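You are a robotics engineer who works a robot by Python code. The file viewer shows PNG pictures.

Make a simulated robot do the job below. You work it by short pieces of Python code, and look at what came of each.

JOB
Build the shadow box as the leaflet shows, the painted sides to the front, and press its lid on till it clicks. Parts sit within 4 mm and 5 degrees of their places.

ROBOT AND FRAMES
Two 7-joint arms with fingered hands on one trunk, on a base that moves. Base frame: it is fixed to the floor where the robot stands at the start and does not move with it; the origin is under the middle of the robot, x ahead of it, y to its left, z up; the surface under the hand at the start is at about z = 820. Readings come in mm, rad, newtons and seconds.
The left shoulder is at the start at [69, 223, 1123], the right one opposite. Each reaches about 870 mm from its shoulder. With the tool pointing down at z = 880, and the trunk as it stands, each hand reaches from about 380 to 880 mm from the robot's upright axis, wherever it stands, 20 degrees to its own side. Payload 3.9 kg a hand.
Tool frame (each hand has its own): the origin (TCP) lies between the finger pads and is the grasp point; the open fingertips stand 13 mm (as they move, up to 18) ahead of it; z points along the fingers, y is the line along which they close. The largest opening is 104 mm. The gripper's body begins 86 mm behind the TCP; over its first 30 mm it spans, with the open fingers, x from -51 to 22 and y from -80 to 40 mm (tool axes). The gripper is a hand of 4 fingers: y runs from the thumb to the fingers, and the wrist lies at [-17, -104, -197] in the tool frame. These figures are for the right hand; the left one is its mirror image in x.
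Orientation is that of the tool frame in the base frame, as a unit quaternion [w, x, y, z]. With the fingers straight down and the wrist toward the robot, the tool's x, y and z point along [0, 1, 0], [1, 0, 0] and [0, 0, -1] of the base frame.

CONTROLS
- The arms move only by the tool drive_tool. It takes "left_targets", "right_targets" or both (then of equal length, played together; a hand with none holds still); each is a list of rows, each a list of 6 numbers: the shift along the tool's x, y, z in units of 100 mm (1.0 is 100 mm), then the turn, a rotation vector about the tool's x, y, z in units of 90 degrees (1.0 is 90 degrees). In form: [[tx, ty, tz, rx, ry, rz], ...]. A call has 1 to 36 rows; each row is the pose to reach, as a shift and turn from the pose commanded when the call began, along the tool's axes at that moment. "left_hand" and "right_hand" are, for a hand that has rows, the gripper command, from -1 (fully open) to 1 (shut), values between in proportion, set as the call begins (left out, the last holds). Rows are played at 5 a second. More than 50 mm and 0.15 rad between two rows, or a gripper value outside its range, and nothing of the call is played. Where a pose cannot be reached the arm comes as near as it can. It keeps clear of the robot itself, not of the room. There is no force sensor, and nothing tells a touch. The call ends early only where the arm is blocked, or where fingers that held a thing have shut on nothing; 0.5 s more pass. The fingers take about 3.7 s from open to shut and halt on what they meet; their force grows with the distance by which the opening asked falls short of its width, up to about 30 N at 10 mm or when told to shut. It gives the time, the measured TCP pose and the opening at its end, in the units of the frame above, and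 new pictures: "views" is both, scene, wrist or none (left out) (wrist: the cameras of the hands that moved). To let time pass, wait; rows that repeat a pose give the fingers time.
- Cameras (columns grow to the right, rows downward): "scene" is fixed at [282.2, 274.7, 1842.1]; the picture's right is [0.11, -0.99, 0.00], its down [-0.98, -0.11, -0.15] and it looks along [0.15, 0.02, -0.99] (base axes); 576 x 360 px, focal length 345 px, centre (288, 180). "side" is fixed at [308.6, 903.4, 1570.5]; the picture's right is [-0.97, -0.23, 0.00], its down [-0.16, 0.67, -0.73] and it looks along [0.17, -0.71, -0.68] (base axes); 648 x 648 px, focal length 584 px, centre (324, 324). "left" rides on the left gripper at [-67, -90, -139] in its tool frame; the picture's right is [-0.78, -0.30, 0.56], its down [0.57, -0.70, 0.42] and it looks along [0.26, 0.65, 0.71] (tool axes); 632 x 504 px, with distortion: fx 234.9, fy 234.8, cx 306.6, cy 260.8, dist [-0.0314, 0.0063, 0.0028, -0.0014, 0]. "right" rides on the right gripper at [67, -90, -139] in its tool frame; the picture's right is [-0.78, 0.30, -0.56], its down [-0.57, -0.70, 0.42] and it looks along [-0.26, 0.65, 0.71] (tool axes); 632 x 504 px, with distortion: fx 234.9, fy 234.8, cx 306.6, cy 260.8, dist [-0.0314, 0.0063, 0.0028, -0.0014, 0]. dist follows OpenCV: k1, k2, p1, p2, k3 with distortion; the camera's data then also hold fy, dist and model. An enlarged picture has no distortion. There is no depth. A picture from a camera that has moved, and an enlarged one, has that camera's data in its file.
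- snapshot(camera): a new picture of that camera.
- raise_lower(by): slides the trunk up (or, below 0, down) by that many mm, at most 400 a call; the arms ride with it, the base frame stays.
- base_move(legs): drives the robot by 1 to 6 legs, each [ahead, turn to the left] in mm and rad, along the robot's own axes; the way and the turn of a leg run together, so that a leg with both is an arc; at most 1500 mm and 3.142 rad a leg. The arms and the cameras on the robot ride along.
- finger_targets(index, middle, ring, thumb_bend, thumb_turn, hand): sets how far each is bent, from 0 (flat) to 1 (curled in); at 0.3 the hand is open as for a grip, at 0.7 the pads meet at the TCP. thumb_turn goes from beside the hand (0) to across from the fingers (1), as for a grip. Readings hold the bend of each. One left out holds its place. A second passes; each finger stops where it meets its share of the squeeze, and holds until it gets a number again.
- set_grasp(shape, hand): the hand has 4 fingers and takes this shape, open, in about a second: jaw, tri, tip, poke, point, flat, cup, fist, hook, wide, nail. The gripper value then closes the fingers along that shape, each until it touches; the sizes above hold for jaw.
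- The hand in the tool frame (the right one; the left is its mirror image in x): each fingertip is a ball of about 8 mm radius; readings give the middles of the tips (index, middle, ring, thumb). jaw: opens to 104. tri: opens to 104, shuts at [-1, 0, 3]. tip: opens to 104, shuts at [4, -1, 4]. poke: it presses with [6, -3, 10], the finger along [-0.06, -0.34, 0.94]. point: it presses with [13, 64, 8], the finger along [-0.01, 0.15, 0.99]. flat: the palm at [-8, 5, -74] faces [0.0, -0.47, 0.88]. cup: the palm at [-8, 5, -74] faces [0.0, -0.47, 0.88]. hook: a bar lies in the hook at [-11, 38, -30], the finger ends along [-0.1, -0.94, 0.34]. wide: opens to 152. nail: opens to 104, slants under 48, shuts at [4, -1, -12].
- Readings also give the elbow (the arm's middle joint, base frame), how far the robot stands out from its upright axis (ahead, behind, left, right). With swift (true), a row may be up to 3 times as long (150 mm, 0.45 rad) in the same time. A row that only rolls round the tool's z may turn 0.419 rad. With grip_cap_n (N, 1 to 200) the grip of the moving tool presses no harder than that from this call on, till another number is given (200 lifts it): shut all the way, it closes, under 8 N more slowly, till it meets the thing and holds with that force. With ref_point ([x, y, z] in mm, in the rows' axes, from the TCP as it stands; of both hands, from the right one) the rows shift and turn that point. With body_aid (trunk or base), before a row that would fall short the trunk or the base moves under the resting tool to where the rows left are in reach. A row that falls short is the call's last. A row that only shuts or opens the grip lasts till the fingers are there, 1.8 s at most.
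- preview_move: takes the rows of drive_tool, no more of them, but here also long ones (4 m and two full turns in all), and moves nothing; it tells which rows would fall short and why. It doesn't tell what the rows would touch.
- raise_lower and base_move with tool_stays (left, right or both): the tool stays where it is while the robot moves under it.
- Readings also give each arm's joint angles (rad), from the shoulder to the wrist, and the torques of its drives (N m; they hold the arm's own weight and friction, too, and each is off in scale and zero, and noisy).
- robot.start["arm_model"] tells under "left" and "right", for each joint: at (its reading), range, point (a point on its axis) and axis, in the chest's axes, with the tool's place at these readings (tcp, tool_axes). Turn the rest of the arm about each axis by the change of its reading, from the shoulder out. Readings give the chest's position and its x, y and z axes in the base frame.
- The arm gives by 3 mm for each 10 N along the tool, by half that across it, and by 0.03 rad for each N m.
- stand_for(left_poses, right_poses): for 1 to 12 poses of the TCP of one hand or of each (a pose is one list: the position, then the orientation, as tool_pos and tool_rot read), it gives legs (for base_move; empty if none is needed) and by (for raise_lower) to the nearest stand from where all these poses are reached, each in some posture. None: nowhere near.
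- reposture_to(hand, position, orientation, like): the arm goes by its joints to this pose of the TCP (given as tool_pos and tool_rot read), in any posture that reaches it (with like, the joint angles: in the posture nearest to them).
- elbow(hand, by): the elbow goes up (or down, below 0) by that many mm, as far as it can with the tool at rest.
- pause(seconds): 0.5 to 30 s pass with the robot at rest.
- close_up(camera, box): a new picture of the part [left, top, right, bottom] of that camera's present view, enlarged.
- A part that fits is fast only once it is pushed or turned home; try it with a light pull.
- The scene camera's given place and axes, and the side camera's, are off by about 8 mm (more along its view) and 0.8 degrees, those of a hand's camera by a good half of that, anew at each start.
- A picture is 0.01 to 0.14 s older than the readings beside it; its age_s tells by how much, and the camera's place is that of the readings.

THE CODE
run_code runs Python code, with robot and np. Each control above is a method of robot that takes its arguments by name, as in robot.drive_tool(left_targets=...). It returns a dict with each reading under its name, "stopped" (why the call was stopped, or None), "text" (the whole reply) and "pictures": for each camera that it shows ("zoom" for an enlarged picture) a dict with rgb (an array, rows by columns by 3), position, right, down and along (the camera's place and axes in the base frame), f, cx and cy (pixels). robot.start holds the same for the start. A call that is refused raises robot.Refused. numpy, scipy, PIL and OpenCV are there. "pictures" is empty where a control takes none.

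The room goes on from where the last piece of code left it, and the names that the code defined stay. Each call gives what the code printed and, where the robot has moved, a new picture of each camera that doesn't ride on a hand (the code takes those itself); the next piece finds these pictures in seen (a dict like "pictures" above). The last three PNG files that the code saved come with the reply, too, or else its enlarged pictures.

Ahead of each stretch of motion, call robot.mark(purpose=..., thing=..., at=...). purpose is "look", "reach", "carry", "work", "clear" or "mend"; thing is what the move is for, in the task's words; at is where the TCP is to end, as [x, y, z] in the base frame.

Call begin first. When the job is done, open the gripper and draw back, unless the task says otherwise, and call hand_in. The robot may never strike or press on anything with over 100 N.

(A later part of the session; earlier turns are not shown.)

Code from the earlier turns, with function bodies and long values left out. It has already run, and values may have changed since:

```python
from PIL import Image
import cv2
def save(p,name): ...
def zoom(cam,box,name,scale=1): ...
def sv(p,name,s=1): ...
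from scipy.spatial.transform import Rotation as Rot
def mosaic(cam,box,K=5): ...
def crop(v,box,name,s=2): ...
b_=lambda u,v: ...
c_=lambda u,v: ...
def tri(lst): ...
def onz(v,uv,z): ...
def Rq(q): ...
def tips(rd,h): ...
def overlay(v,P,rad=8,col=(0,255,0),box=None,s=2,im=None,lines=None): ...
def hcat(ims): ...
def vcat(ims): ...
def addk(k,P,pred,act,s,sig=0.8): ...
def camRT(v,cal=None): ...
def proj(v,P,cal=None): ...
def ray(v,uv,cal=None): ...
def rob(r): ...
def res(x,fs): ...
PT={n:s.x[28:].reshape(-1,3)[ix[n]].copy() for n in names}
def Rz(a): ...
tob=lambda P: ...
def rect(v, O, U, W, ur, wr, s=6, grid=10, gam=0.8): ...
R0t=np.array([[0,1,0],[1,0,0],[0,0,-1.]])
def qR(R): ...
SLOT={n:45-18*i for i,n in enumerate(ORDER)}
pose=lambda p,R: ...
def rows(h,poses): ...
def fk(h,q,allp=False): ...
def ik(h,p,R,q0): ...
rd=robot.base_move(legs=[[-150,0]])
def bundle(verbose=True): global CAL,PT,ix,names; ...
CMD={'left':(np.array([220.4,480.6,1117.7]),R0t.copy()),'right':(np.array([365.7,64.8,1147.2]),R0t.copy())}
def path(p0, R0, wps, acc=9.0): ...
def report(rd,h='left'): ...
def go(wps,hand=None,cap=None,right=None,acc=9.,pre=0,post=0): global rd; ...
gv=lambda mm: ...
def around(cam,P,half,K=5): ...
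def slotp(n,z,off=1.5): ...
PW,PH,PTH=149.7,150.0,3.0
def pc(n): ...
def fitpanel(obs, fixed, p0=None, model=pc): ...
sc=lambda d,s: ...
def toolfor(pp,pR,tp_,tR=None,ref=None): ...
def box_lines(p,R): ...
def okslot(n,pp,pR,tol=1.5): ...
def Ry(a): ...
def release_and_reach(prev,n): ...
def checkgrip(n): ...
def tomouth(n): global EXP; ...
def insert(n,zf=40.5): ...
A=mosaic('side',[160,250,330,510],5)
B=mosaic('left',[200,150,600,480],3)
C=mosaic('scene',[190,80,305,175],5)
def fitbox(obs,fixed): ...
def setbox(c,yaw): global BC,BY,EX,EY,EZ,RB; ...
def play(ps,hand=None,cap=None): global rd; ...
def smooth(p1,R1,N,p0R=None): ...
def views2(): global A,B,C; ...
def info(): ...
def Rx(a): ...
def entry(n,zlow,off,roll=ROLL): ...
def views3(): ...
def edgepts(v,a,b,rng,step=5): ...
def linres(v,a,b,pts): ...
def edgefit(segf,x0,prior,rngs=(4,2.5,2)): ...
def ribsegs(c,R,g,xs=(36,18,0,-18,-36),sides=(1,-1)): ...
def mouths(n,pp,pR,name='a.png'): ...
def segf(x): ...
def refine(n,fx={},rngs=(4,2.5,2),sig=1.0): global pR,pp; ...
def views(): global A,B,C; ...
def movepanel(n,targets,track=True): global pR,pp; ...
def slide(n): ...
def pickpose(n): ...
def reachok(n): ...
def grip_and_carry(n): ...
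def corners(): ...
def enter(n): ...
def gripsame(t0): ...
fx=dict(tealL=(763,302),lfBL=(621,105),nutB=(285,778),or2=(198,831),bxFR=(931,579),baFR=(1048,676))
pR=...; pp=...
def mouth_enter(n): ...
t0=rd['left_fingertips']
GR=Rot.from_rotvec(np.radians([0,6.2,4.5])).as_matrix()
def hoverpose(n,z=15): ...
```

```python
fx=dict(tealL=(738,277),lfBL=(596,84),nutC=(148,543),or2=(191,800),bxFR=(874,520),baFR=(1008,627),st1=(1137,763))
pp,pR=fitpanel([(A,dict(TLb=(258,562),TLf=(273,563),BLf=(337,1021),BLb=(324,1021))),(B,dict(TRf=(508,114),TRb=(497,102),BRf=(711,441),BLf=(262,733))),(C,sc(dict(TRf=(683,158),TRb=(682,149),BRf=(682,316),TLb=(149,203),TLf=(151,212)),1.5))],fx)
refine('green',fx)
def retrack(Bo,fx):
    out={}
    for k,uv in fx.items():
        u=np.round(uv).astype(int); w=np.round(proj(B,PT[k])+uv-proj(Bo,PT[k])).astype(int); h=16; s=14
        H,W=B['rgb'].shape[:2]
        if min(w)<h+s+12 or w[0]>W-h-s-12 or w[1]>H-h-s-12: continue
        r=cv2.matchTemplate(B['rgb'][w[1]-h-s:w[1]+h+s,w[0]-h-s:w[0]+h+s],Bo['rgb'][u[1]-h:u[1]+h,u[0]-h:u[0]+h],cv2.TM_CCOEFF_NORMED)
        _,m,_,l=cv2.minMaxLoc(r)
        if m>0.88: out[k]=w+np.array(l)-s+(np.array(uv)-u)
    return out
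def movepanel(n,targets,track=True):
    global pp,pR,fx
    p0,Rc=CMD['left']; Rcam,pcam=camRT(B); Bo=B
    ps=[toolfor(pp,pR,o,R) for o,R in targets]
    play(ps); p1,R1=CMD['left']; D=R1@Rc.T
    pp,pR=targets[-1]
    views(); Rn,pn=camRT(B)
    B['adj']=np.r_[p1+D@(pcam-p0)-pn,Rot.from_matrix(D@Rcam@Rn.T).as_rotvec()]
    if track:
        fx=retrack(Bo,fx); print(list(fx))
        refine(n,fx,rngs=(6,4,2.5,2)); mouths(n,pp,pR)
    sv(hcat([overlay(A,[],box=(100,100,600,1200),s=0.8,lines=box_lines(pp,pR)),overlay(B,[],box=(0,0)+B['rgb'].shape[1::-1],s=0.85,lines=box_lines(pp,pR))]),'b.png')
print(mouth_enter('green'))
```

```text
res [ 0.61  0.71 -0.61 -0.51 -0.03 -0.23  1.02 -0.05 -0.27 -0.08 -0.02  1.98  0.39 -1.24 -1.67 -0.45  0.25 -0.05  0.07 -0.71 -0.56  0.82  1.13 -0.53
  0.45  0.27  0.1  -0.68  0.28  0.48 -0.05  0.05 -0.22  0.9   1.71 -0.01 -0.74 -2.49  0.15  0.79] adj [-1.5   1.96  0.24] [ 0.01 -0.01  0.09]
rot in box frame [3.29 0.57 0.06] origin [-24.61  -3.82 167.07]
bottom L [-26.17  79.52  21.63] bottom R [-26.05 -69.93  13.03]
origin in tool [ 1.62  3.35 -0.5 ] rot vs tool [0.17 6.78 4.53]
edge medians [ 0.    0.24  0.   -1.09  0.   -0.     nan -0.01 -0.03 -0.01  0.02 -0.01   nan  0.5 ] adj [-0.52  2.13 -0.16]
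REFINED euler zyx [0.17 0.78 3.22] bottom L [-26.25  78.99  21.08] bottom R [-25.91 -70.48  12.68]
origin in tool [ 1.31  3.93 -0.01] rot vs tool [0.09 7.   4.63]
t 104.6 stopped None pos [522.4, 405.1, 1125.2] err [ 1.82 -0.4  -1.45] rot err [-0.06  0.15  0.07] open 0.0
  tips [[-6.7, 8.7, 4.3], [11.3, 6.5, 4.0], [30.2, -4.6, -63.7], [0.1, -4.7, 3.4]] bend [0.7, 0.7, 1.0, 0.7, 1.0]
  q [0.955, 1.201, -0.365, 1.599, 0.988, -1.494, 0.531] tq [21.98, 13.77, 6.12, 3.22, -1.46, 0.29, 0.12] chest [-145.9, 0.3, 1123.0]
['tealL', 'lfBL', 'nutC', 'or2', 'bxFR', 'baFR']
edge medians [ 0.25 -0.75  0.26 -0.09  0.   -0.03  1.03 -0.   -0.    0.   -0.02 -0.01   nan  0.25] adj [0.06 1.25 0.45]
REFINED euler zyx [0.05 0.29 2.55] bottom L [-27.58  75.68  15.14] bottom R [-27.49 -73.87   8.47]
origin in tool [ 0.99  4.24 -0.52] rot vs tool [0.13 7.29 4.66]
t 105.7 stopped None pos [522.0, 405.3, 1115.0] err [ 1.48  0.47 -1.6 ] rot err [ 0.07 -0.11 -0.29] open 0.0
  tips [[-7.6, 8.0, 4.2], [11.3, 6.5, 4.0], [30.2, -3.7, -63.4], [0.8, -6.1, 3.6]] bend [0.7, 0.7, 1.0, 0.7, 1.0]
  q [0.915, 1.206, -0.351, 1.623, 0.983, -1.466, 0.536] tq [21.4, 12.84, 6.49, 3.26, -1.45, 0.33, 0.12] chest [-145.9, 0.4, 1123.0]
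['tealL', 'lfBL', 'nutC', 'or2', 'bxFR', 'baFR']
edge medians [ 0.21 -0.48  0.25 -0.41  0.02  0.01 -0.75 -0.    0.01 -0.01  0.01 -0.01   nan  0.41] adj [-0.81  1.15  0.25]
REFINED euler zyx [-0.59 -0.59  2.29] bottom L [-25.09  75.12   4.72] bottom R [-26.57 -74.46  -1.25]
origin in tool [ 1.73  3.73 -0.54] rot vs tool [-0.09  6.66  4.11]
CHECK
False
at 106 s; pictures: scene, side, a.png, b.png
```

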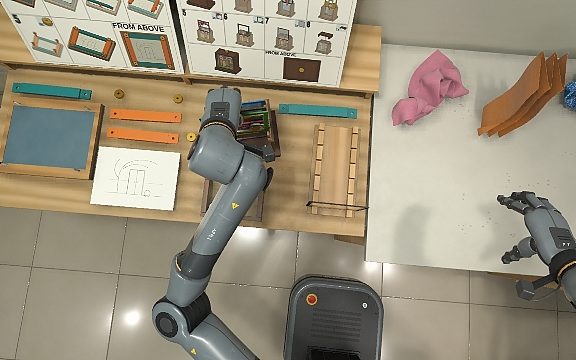

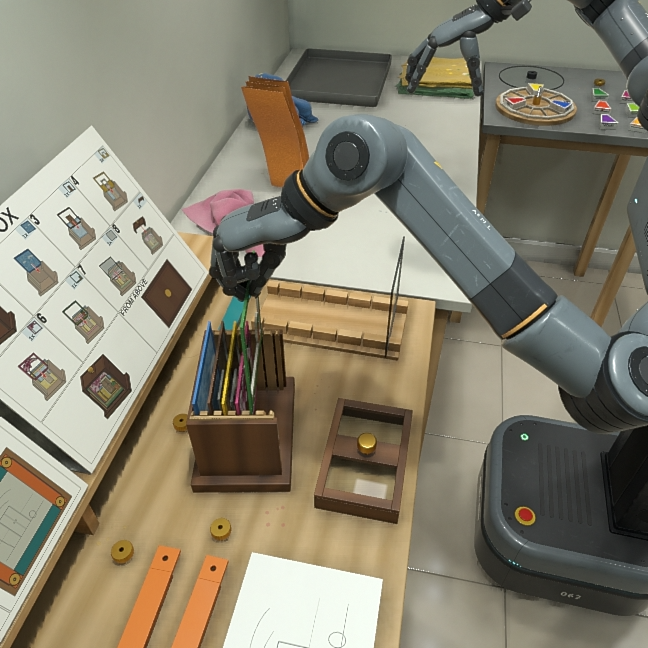

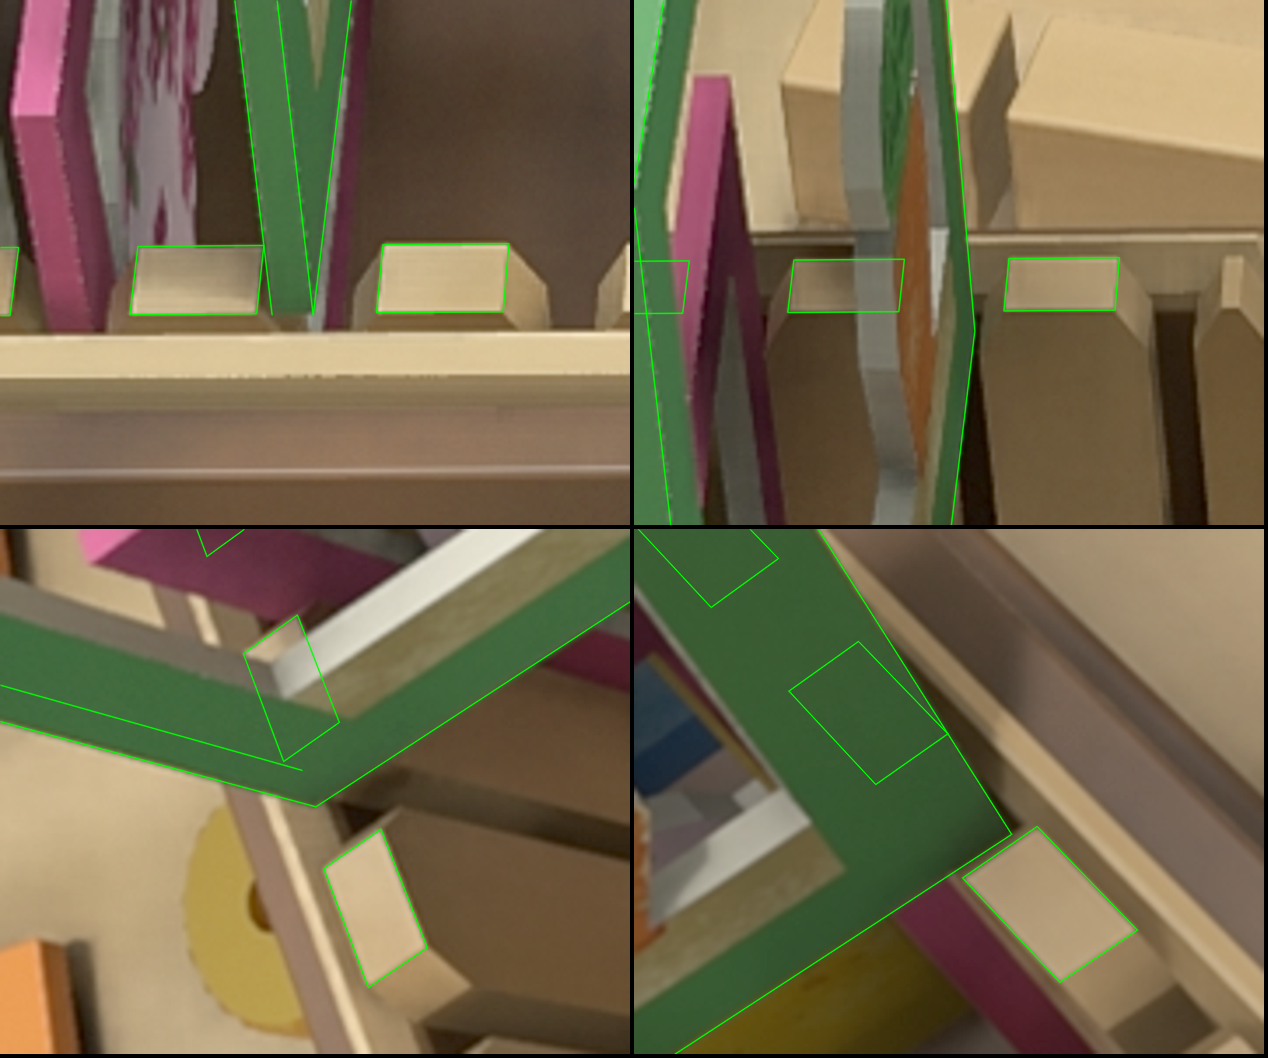

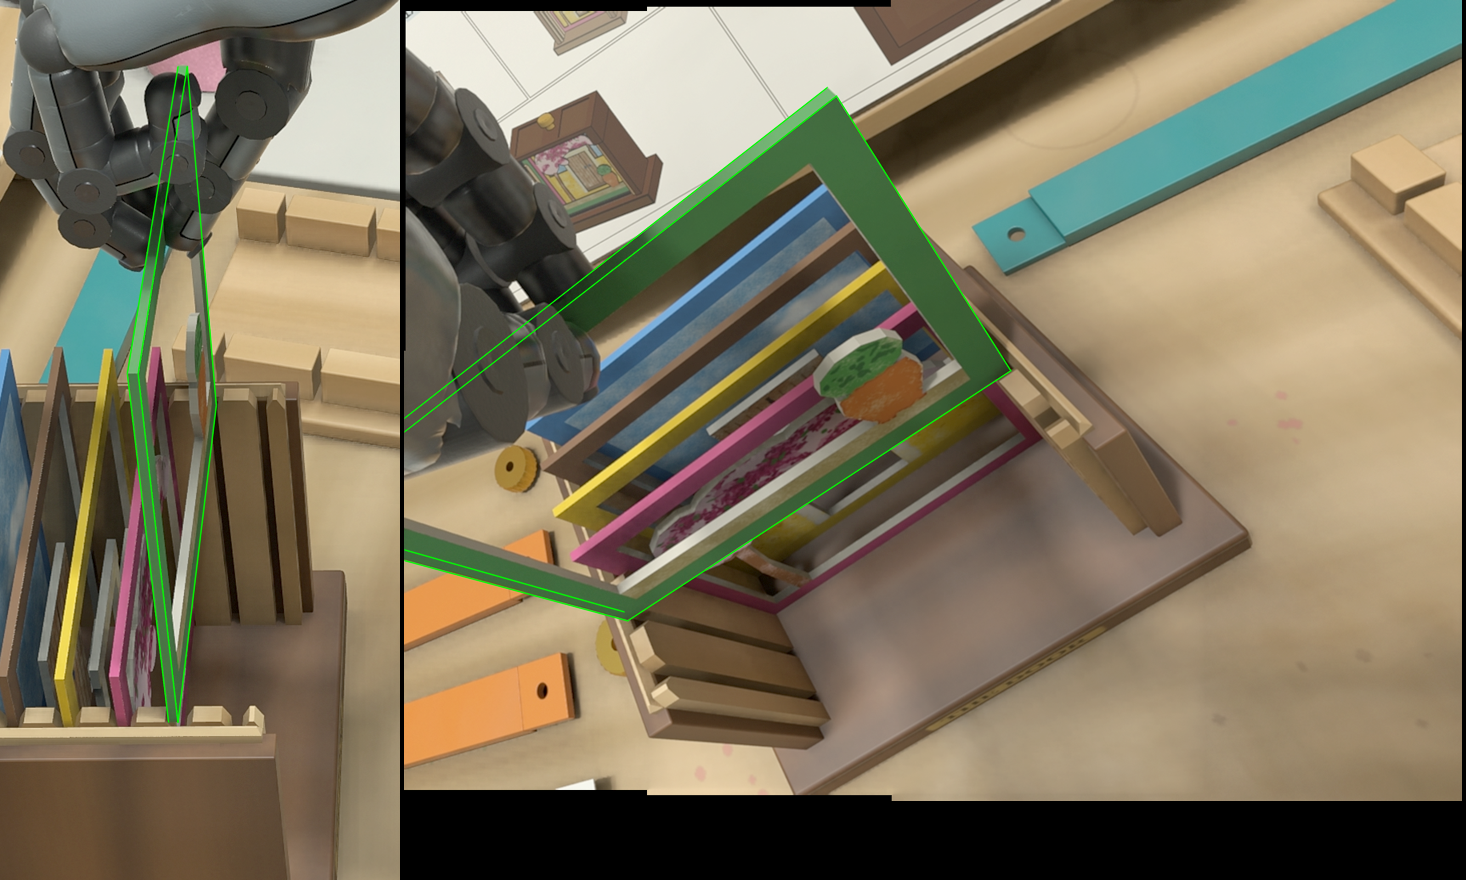

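```python
movepanel('green',[entry('green',*a) for a in[(-2.8,-0.7),(-5.5,-0.8),(-9,-0.5,2.3),(-12,-0.3,2.0)]])
```

```text
t 106.9 stopped None pos [523.1, 405.9, 1104.2] err [ 2.15  0.96 -1.36] rot err [-0.1  -0.04  0.08] open 0.0
  tips [[-7.6, 8.0, 4.2], [11.3, 6.5, 4.0], [30.2, -3.7, -63.4], [0.8, -6.1, 3.6]] bend [0.7, 0.7, 1.0, 0.7, 1.0]
  q [0.897, 1.201, -0.354, 1.628, 0.972, -1.461, 0.559] tq [21.92, 14.47, 6.25, 2.74, -1.4, 0.3, 0.13] chest [-145.9, 0.4, 1123.0]
['tealL', 'lfBL', 'or2', 'bxFR', 'baFR']
edge medians [ 0.26 -0.47  0.24 -1.26  0.    0.01 -0.71  0.01 -0.   -0.    0.01 -0.02   nan  0.23] adj [-0.24  0.11  1.08]
REFINED euler zyx [0.35 0.02 2.19] bottom L [-27.41  74.39  -6.06] bottom R [-26.5  -75.2  -11.78]
origin in tool [ 1.2   3.96 -0.98] rot vs tool [0.12 6.7  4.44]
at 107 s; pictures: scene, side, a.png, b.png
```

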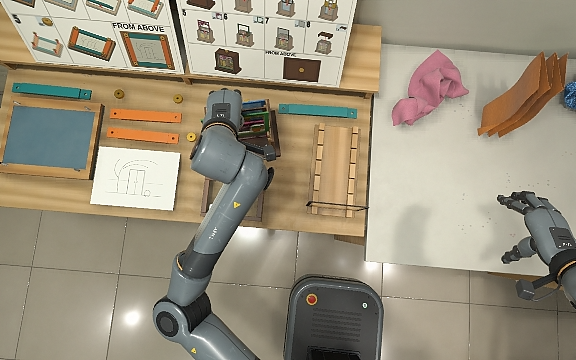

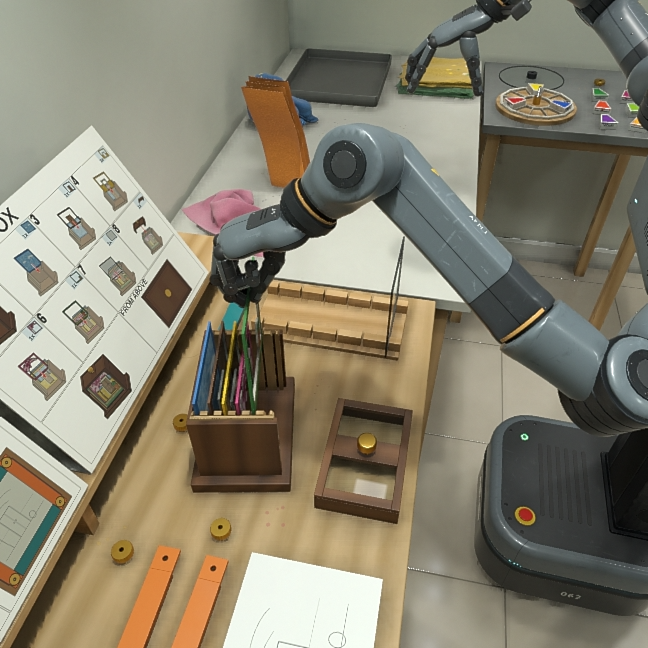

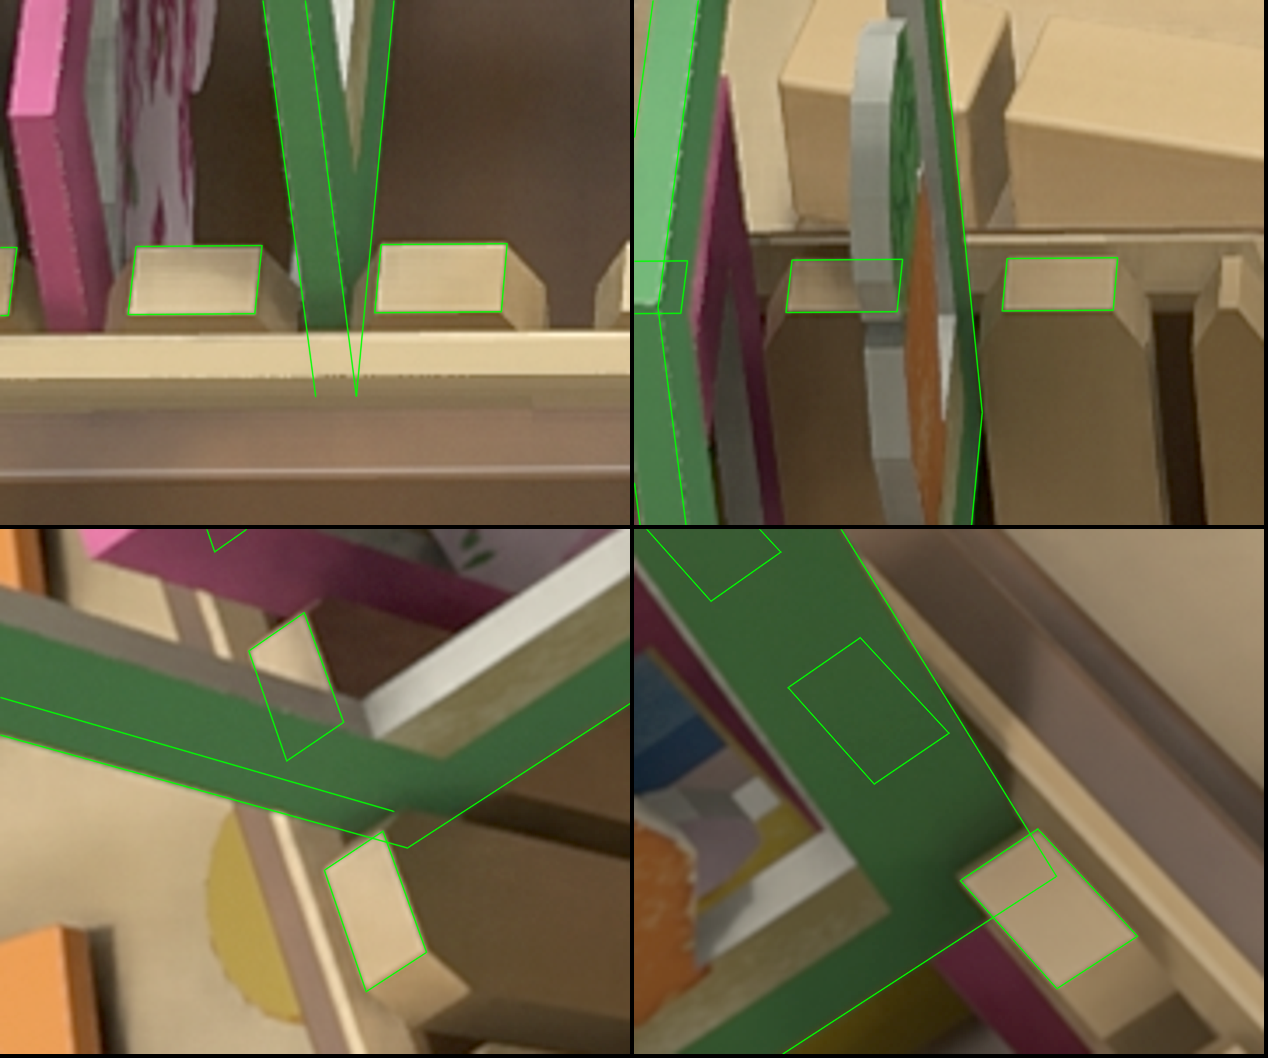

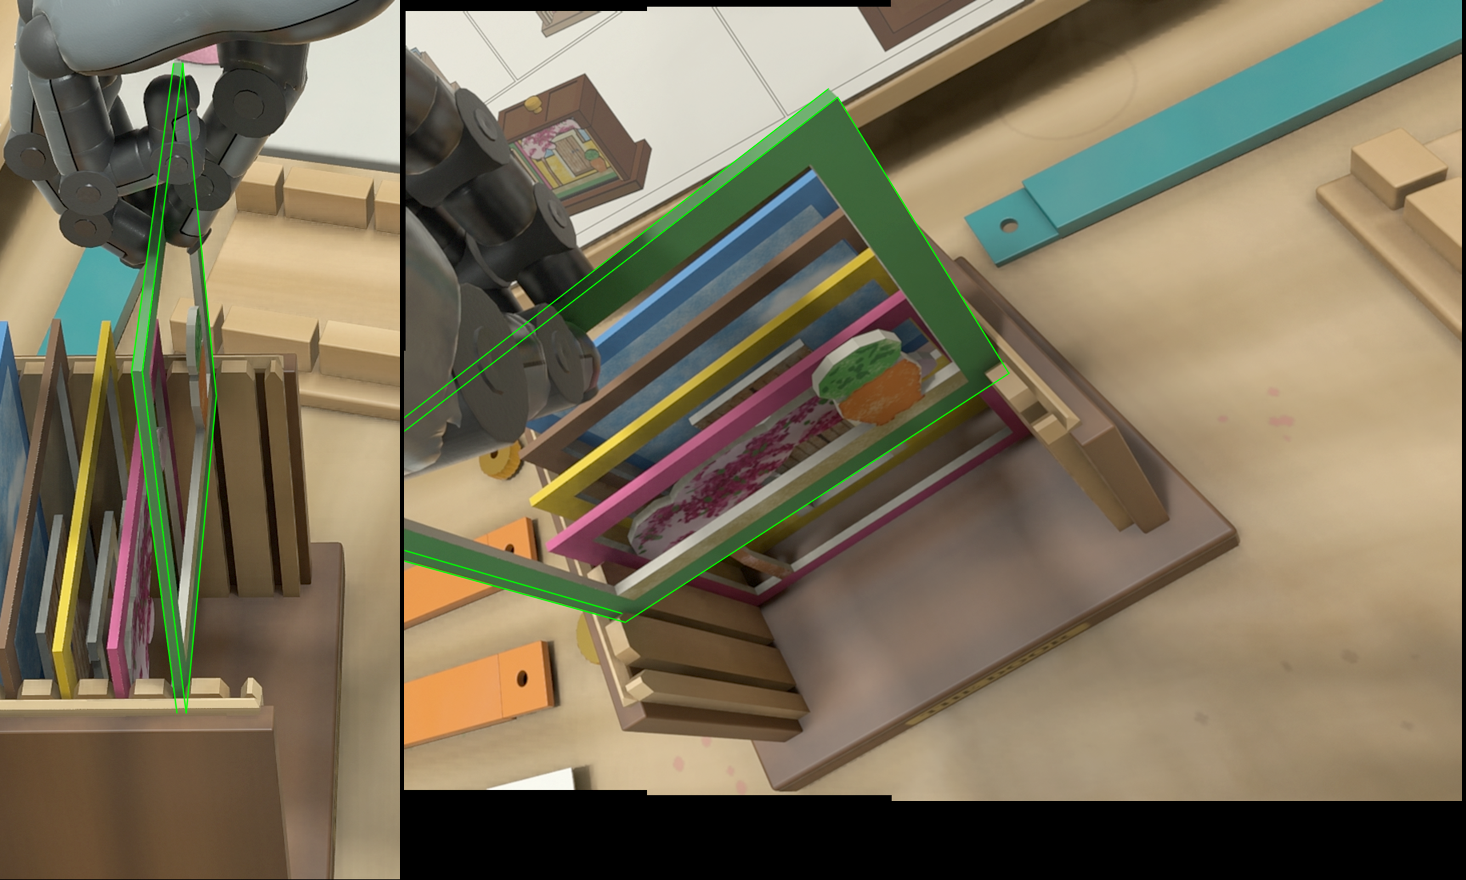

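```python
t0=rd['left_fingertips']
slide('green'); Image.open('b.png').save('c.png')
GR=Rot.from_rotvec(np.radians([0,6.3,4.5])).as_matrix()
if gripsame(t0) and reachok('pane'):
    release_and_reach('green','pane'); checkgrip('pane')
```

```text
t 109.4 stopped None pos [520.7, 410.5, 1004.1] err [ 1.33 -0.35 -1.41] rot err [-0.2   0.01  0.05] open 0.0
  tips [[-7.6, 8.0, 4.2], [11.3, 6.5, 4.0], [30.2, -3.7, -63.4], [0.8, -6.1, 3.6]] bend [0.7, 0.7, 1.0, 0.7, 1.0]
  q [0.632, 1.18, -0.312, 1.702, 0.906, -1.269, 0.606] tq [20.26, 14.91, 6.52, 3.69, -1.5, 0.29, 0.14] chest [-145.9, 0.3, 1123.0]
tip change 0.0
pane every row is in reach
rows 1
t 110.8 stopped None pos [520.9, 410.4, 1004.2] err [ 1.53 -0.45 -1.31] rot err [-0.2   0.01  0.05] open 15.1
  tips [[-8.1, 16.7, 4.1], [11.0, 15.9, 3.6], [29.8, -6.5, -54.8], [-0.6, -16.9, 3.0]] bend [0.64, 0.64, 0.96, 0.65, 1.0]
  q [0.632, 1.178, -0.312, 1.702, 0.904, -1.267, 0.606] tq [20.12, 15.57, 6.71, 3.41, -1.39, 0.23, 0.11] chest [-146.0, 0.2, 1123.0]
rows 17
t 114.5 stopped None pos [367.7, 142.3, 977.1] err [ 1.93  0.69 -0.72] rot err [-0.04 -0.09 -0.05] open 15.1
  tips [[-8.1, 16.7, 4.1], [11.0, 15.9, 3.6], [30.1, -6.5, -54.3], [-0.6, -16.9, 3.0]] bend [0.64, 0.64, 0.95, 0.64, 1.0]
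  q [0.639, 1.084, -0.604, 2.443, 0.67, -1.56, 1.131] tq [15.58, 7.23, 5.8, 2.95, -1.81, 0.06, 0.09] chest [-146.7, -0.2, 1123.6]
at 115 s; pictures: scene, side, c.png, a.png, b.png
```

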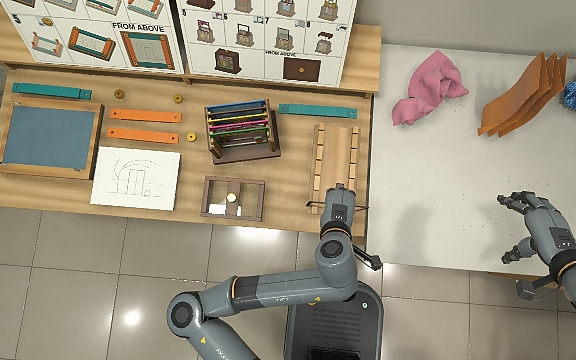

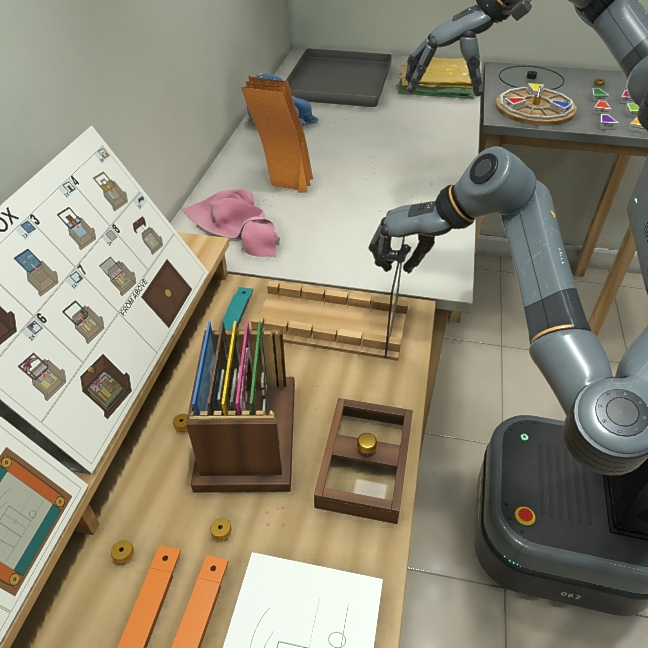

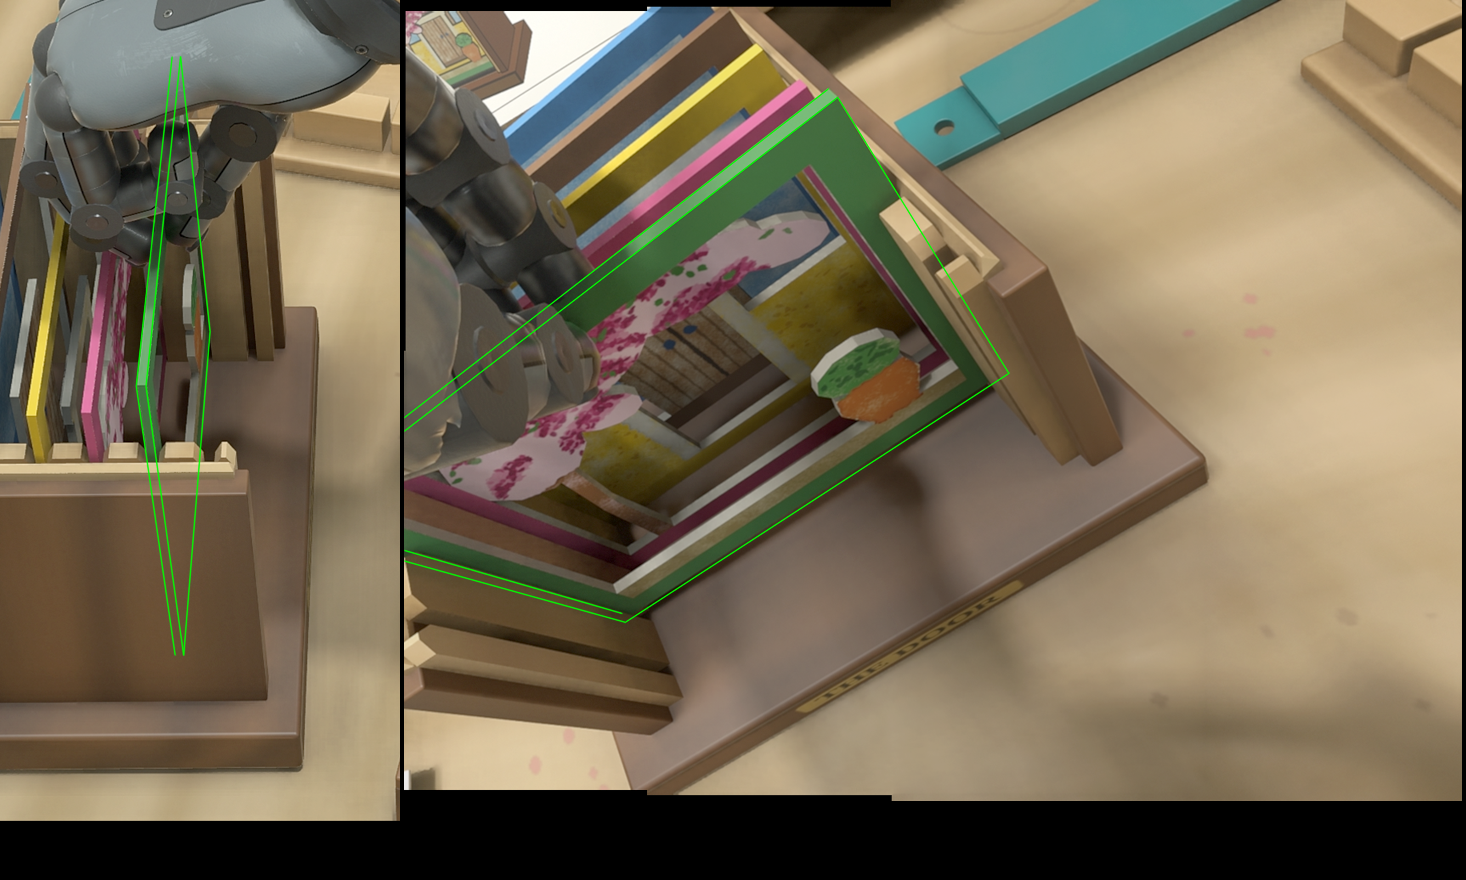

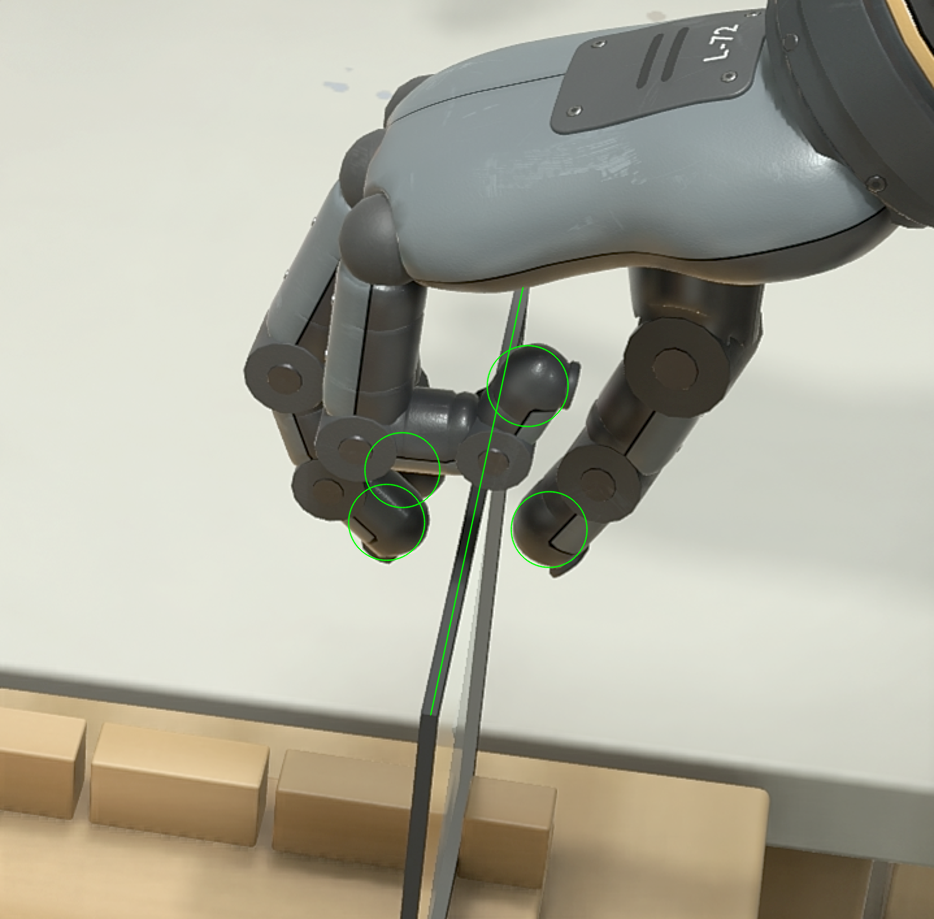

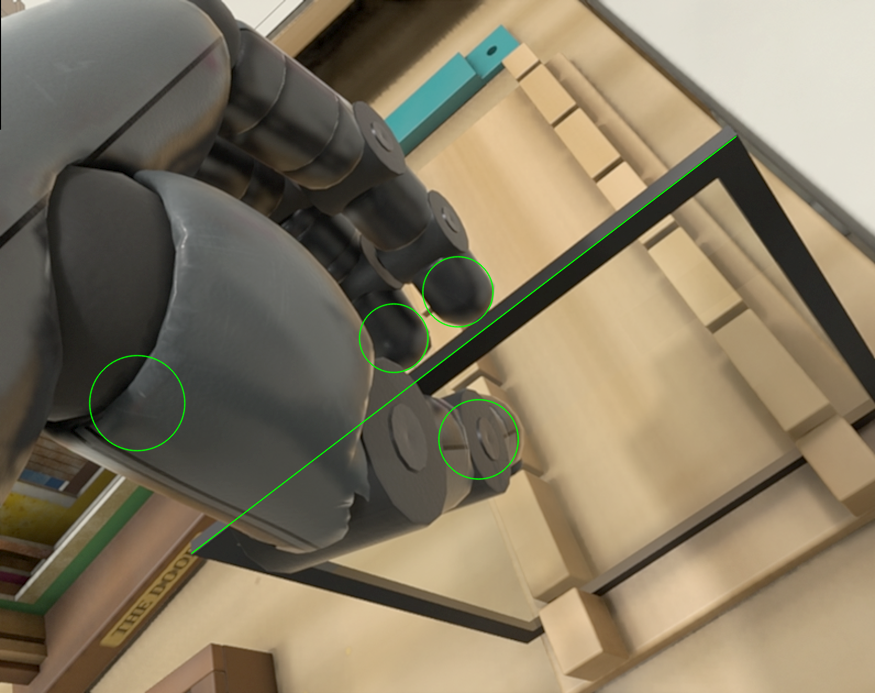

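```python
def hoverpose(n,z=16):
    o,R=entry(n,z,1.2); return o+R@[-2.0,0.0,-1.5],R@Rx(0.4)@GR.T@R0t
grip_and_carry('pane')
```

```text
rows 1
t 115.6 stopped None pos [367.7, 142.5, 976.9] err [ 1.93  0.89 -0.92] rot err [-0.11 -0.   -0.06] open 0.2
  tips [[-6.6, 7.7, 4.1], [11.0, 5.7, 4.6], [29.3, -6.7, -54.6], [0.7, -7.6, 3.0]] bend [0.7, 0.7, 0.96, 0.7, 1.0]
  q [0.637, 1.084, -0.604, 2.443, 0.67, -1.56, 1.129] tq [15.93, 7.55, 5.98, 3.09, -2.03, 0.12, 0.17] chest [-146.6, -0.2, 1123.5]
rows 18
t 119.7 stopped None pos [506.2, 402.6, 1132.0] err [ 1.42 -0.12 -1.69] rot err [-0.42 -0.14 -0.4 ] open 0.2
  tips [[-6.9, 7.9, 2.7], [11.0, 5.7, 4.6], [30.6, -4.4, -64.6], [-0.7, -5.1, 1.8]] bend [0.7, 0.71, 1.0, 0.71, 1.0]
  q [0.925, 1.236, -0.332, 1.658, 1.021, -1.522, 0.548] tq [22.18, 14.63, 6.44, 2.7, -1.61, 0.38, 0.09] chest [-146.6, -0.3, 1123.1]
at 120 s; pictures: scene, side, a.png, b.png, c.png
```

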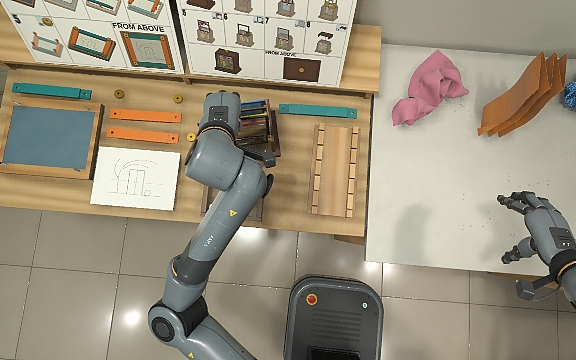

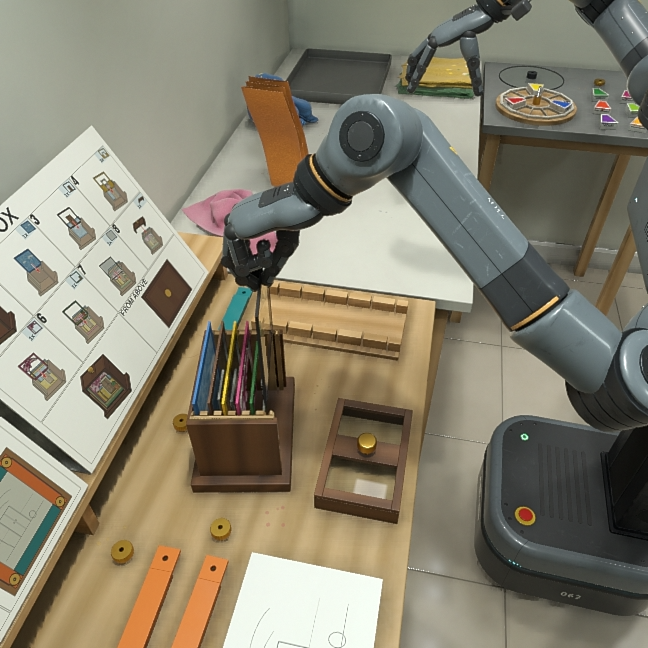

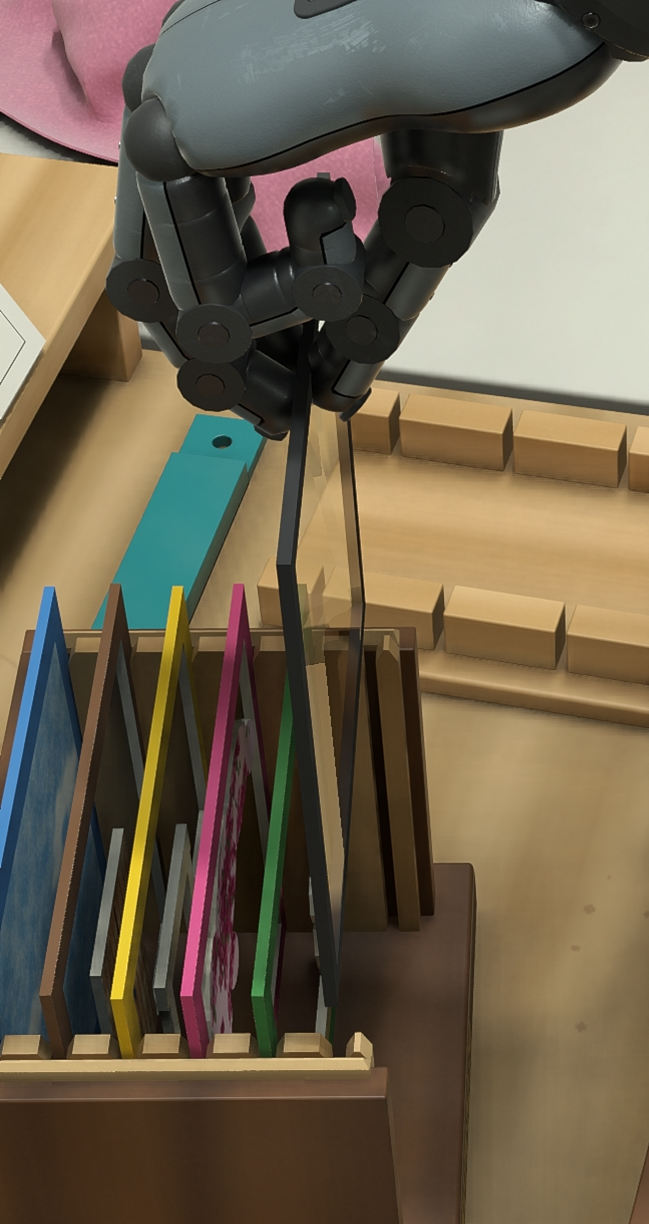

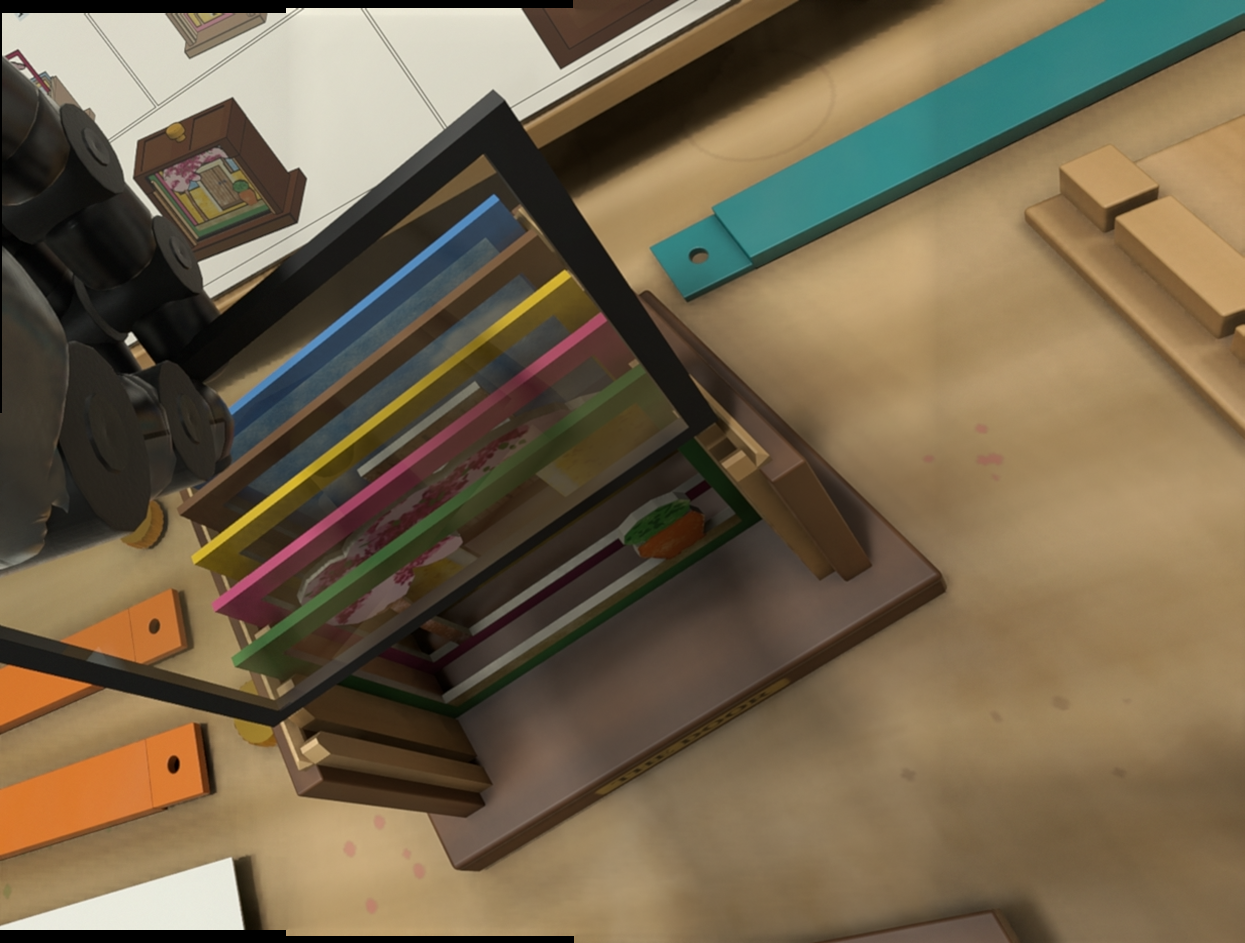

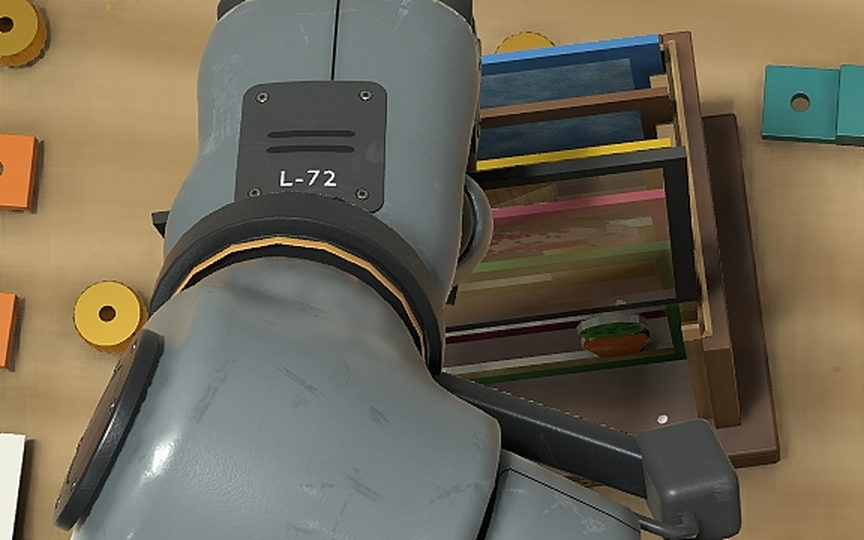

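```python
PTH=3.3; PW=149.9
def ribsegs(c,R,g,xs=(36,18,0,-18,-36),sides=(1,-1)):
    out=[]
    for x,hl in [(x,g[0]) for x in xs]+[(-50.15,0.77)]:
        for s in sides:
            q=[c+R@[x+a*hl,s*g[k],g[3]] for a,k in((1,1),(-1,1),(-1,2),(1,2))]
            out+=[(q[i],q[(i+1)%4]) for i in range(4)]
    return out
fx=dict(tealL=(699,256),lfBL=(561,69),or1=(154,626),or2=(173,764),bxFR=(806,461),baFR=(944,580),st1=(1061,703),st3=(349,849))
pp,pR=fitpanel([(A,dict(TLb=(276,563),TLf=(292,564),BLf=(339,1007),BLb=(325,1007),TRb=(317,173),TRf=(330,173))),(B,dict(TRf=(505,102),TRb=(493,89),BRf=(717,419),BLf=(272,727))),(C,sc(dict(TRf=(686,156),TRb=(685,146),BRf=(697,300),TLb=(151,213),TLf=(153,222)),1.5))],fx)
refine('pane',fx)
movepanel('pane',smooth(*entry('pane',8,1.2),3,(pp,pR)))
```

```text
res [ 1.03  0.68  0.22 -0.51 -1.11  0.24 -0.21  0.43  0.52  0.12  0.45 -0.02 -0.13 -1.98 -0.41  0.26  0.5   1.45  0.38  0.06  0.46 -0.37  0.09 -1.16
 -0.45 -0.36  0.41 -1.35 -0.09  0.21 -0.11 -0.81  1.08  0.25 -0.3   0.11  0.06  0.99  0.01  0.74 -2.2  -5.22  0.06  0.71  0.38 -1.11] adj [0.48 0.46 1.28] [-0.   -0.03  0.03]
rot in box frame [ 1.42 -0.16  0.63] origin [-44.3   -4.61 169.95]
bottom L [-44.73  74.02  21.85] bottom R [-43.08 -75.83  18.15]
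origin in tool [ 1.07  2.86 -1.99] rot vs tool [-1.44  6.1   5.21]
edge medians [ 0.02  0.02 -0.   -0.22 -0.01  0.01 -0.23  0.02 -0.01 -0.   -0.01 -0.23   nan  0.01] adj [1.01 0.6  1.3 ]
REFINED euler zyx [ 0.6  -0.11  1.24] bottom L [-44.6   73.45  21.37] bottom R [-43.01 -76.4   18.12]
origin in tool [ 0.97  3.07 -1.72] rot vs tool [-1.62  6.14  5.2 ]
t 120.8 stopped None pos [506.8, 402.2, 1123.9] err [ 2.79  0.29 -1.2 ] rot err [-0.31 -0.28 -0.21] open 0.2
  tips [[-6.9, 7.9, 2.7], [11.0, 5.7, 4.6], [30.6, -4.4, -64.6], [-0.7, -5.1, 1.8]] bend [0.7, 0.71, 1.0, 0.71, 1.0]
  q [0.906, 1.237, -0.339, 1.676, 1.005, -1.51, 0.545] tq [22.08, 13.42, 6.28, 3.19, -1.59, 0.28, 0.15] chest [-146.4, -0.2, 1123.1]
['tealL', 'lfBL', 'or1', 'or2', 'bxFR', 'baFR', 'st1', 'st3']
edge medians [ 0.   -0.24 -0.01 -0.24  0.02 -0.   -0.46 -0.    0.   -0.    0.   -0.2    nan  0.85] adj [0.25 1.98 0.79]
REFINED euler zyx [ 0.13 -0.28  2.44] bottom L [-43.45  75.83  13.91] bottom R [-43.09 -73.94   7.52]
origin in tool [ 0.97  4.02 -1.07] rot vs tool [-1.65  5.87  5.34]
at 121 s; pictures: scene, side, a.png, b.png
```

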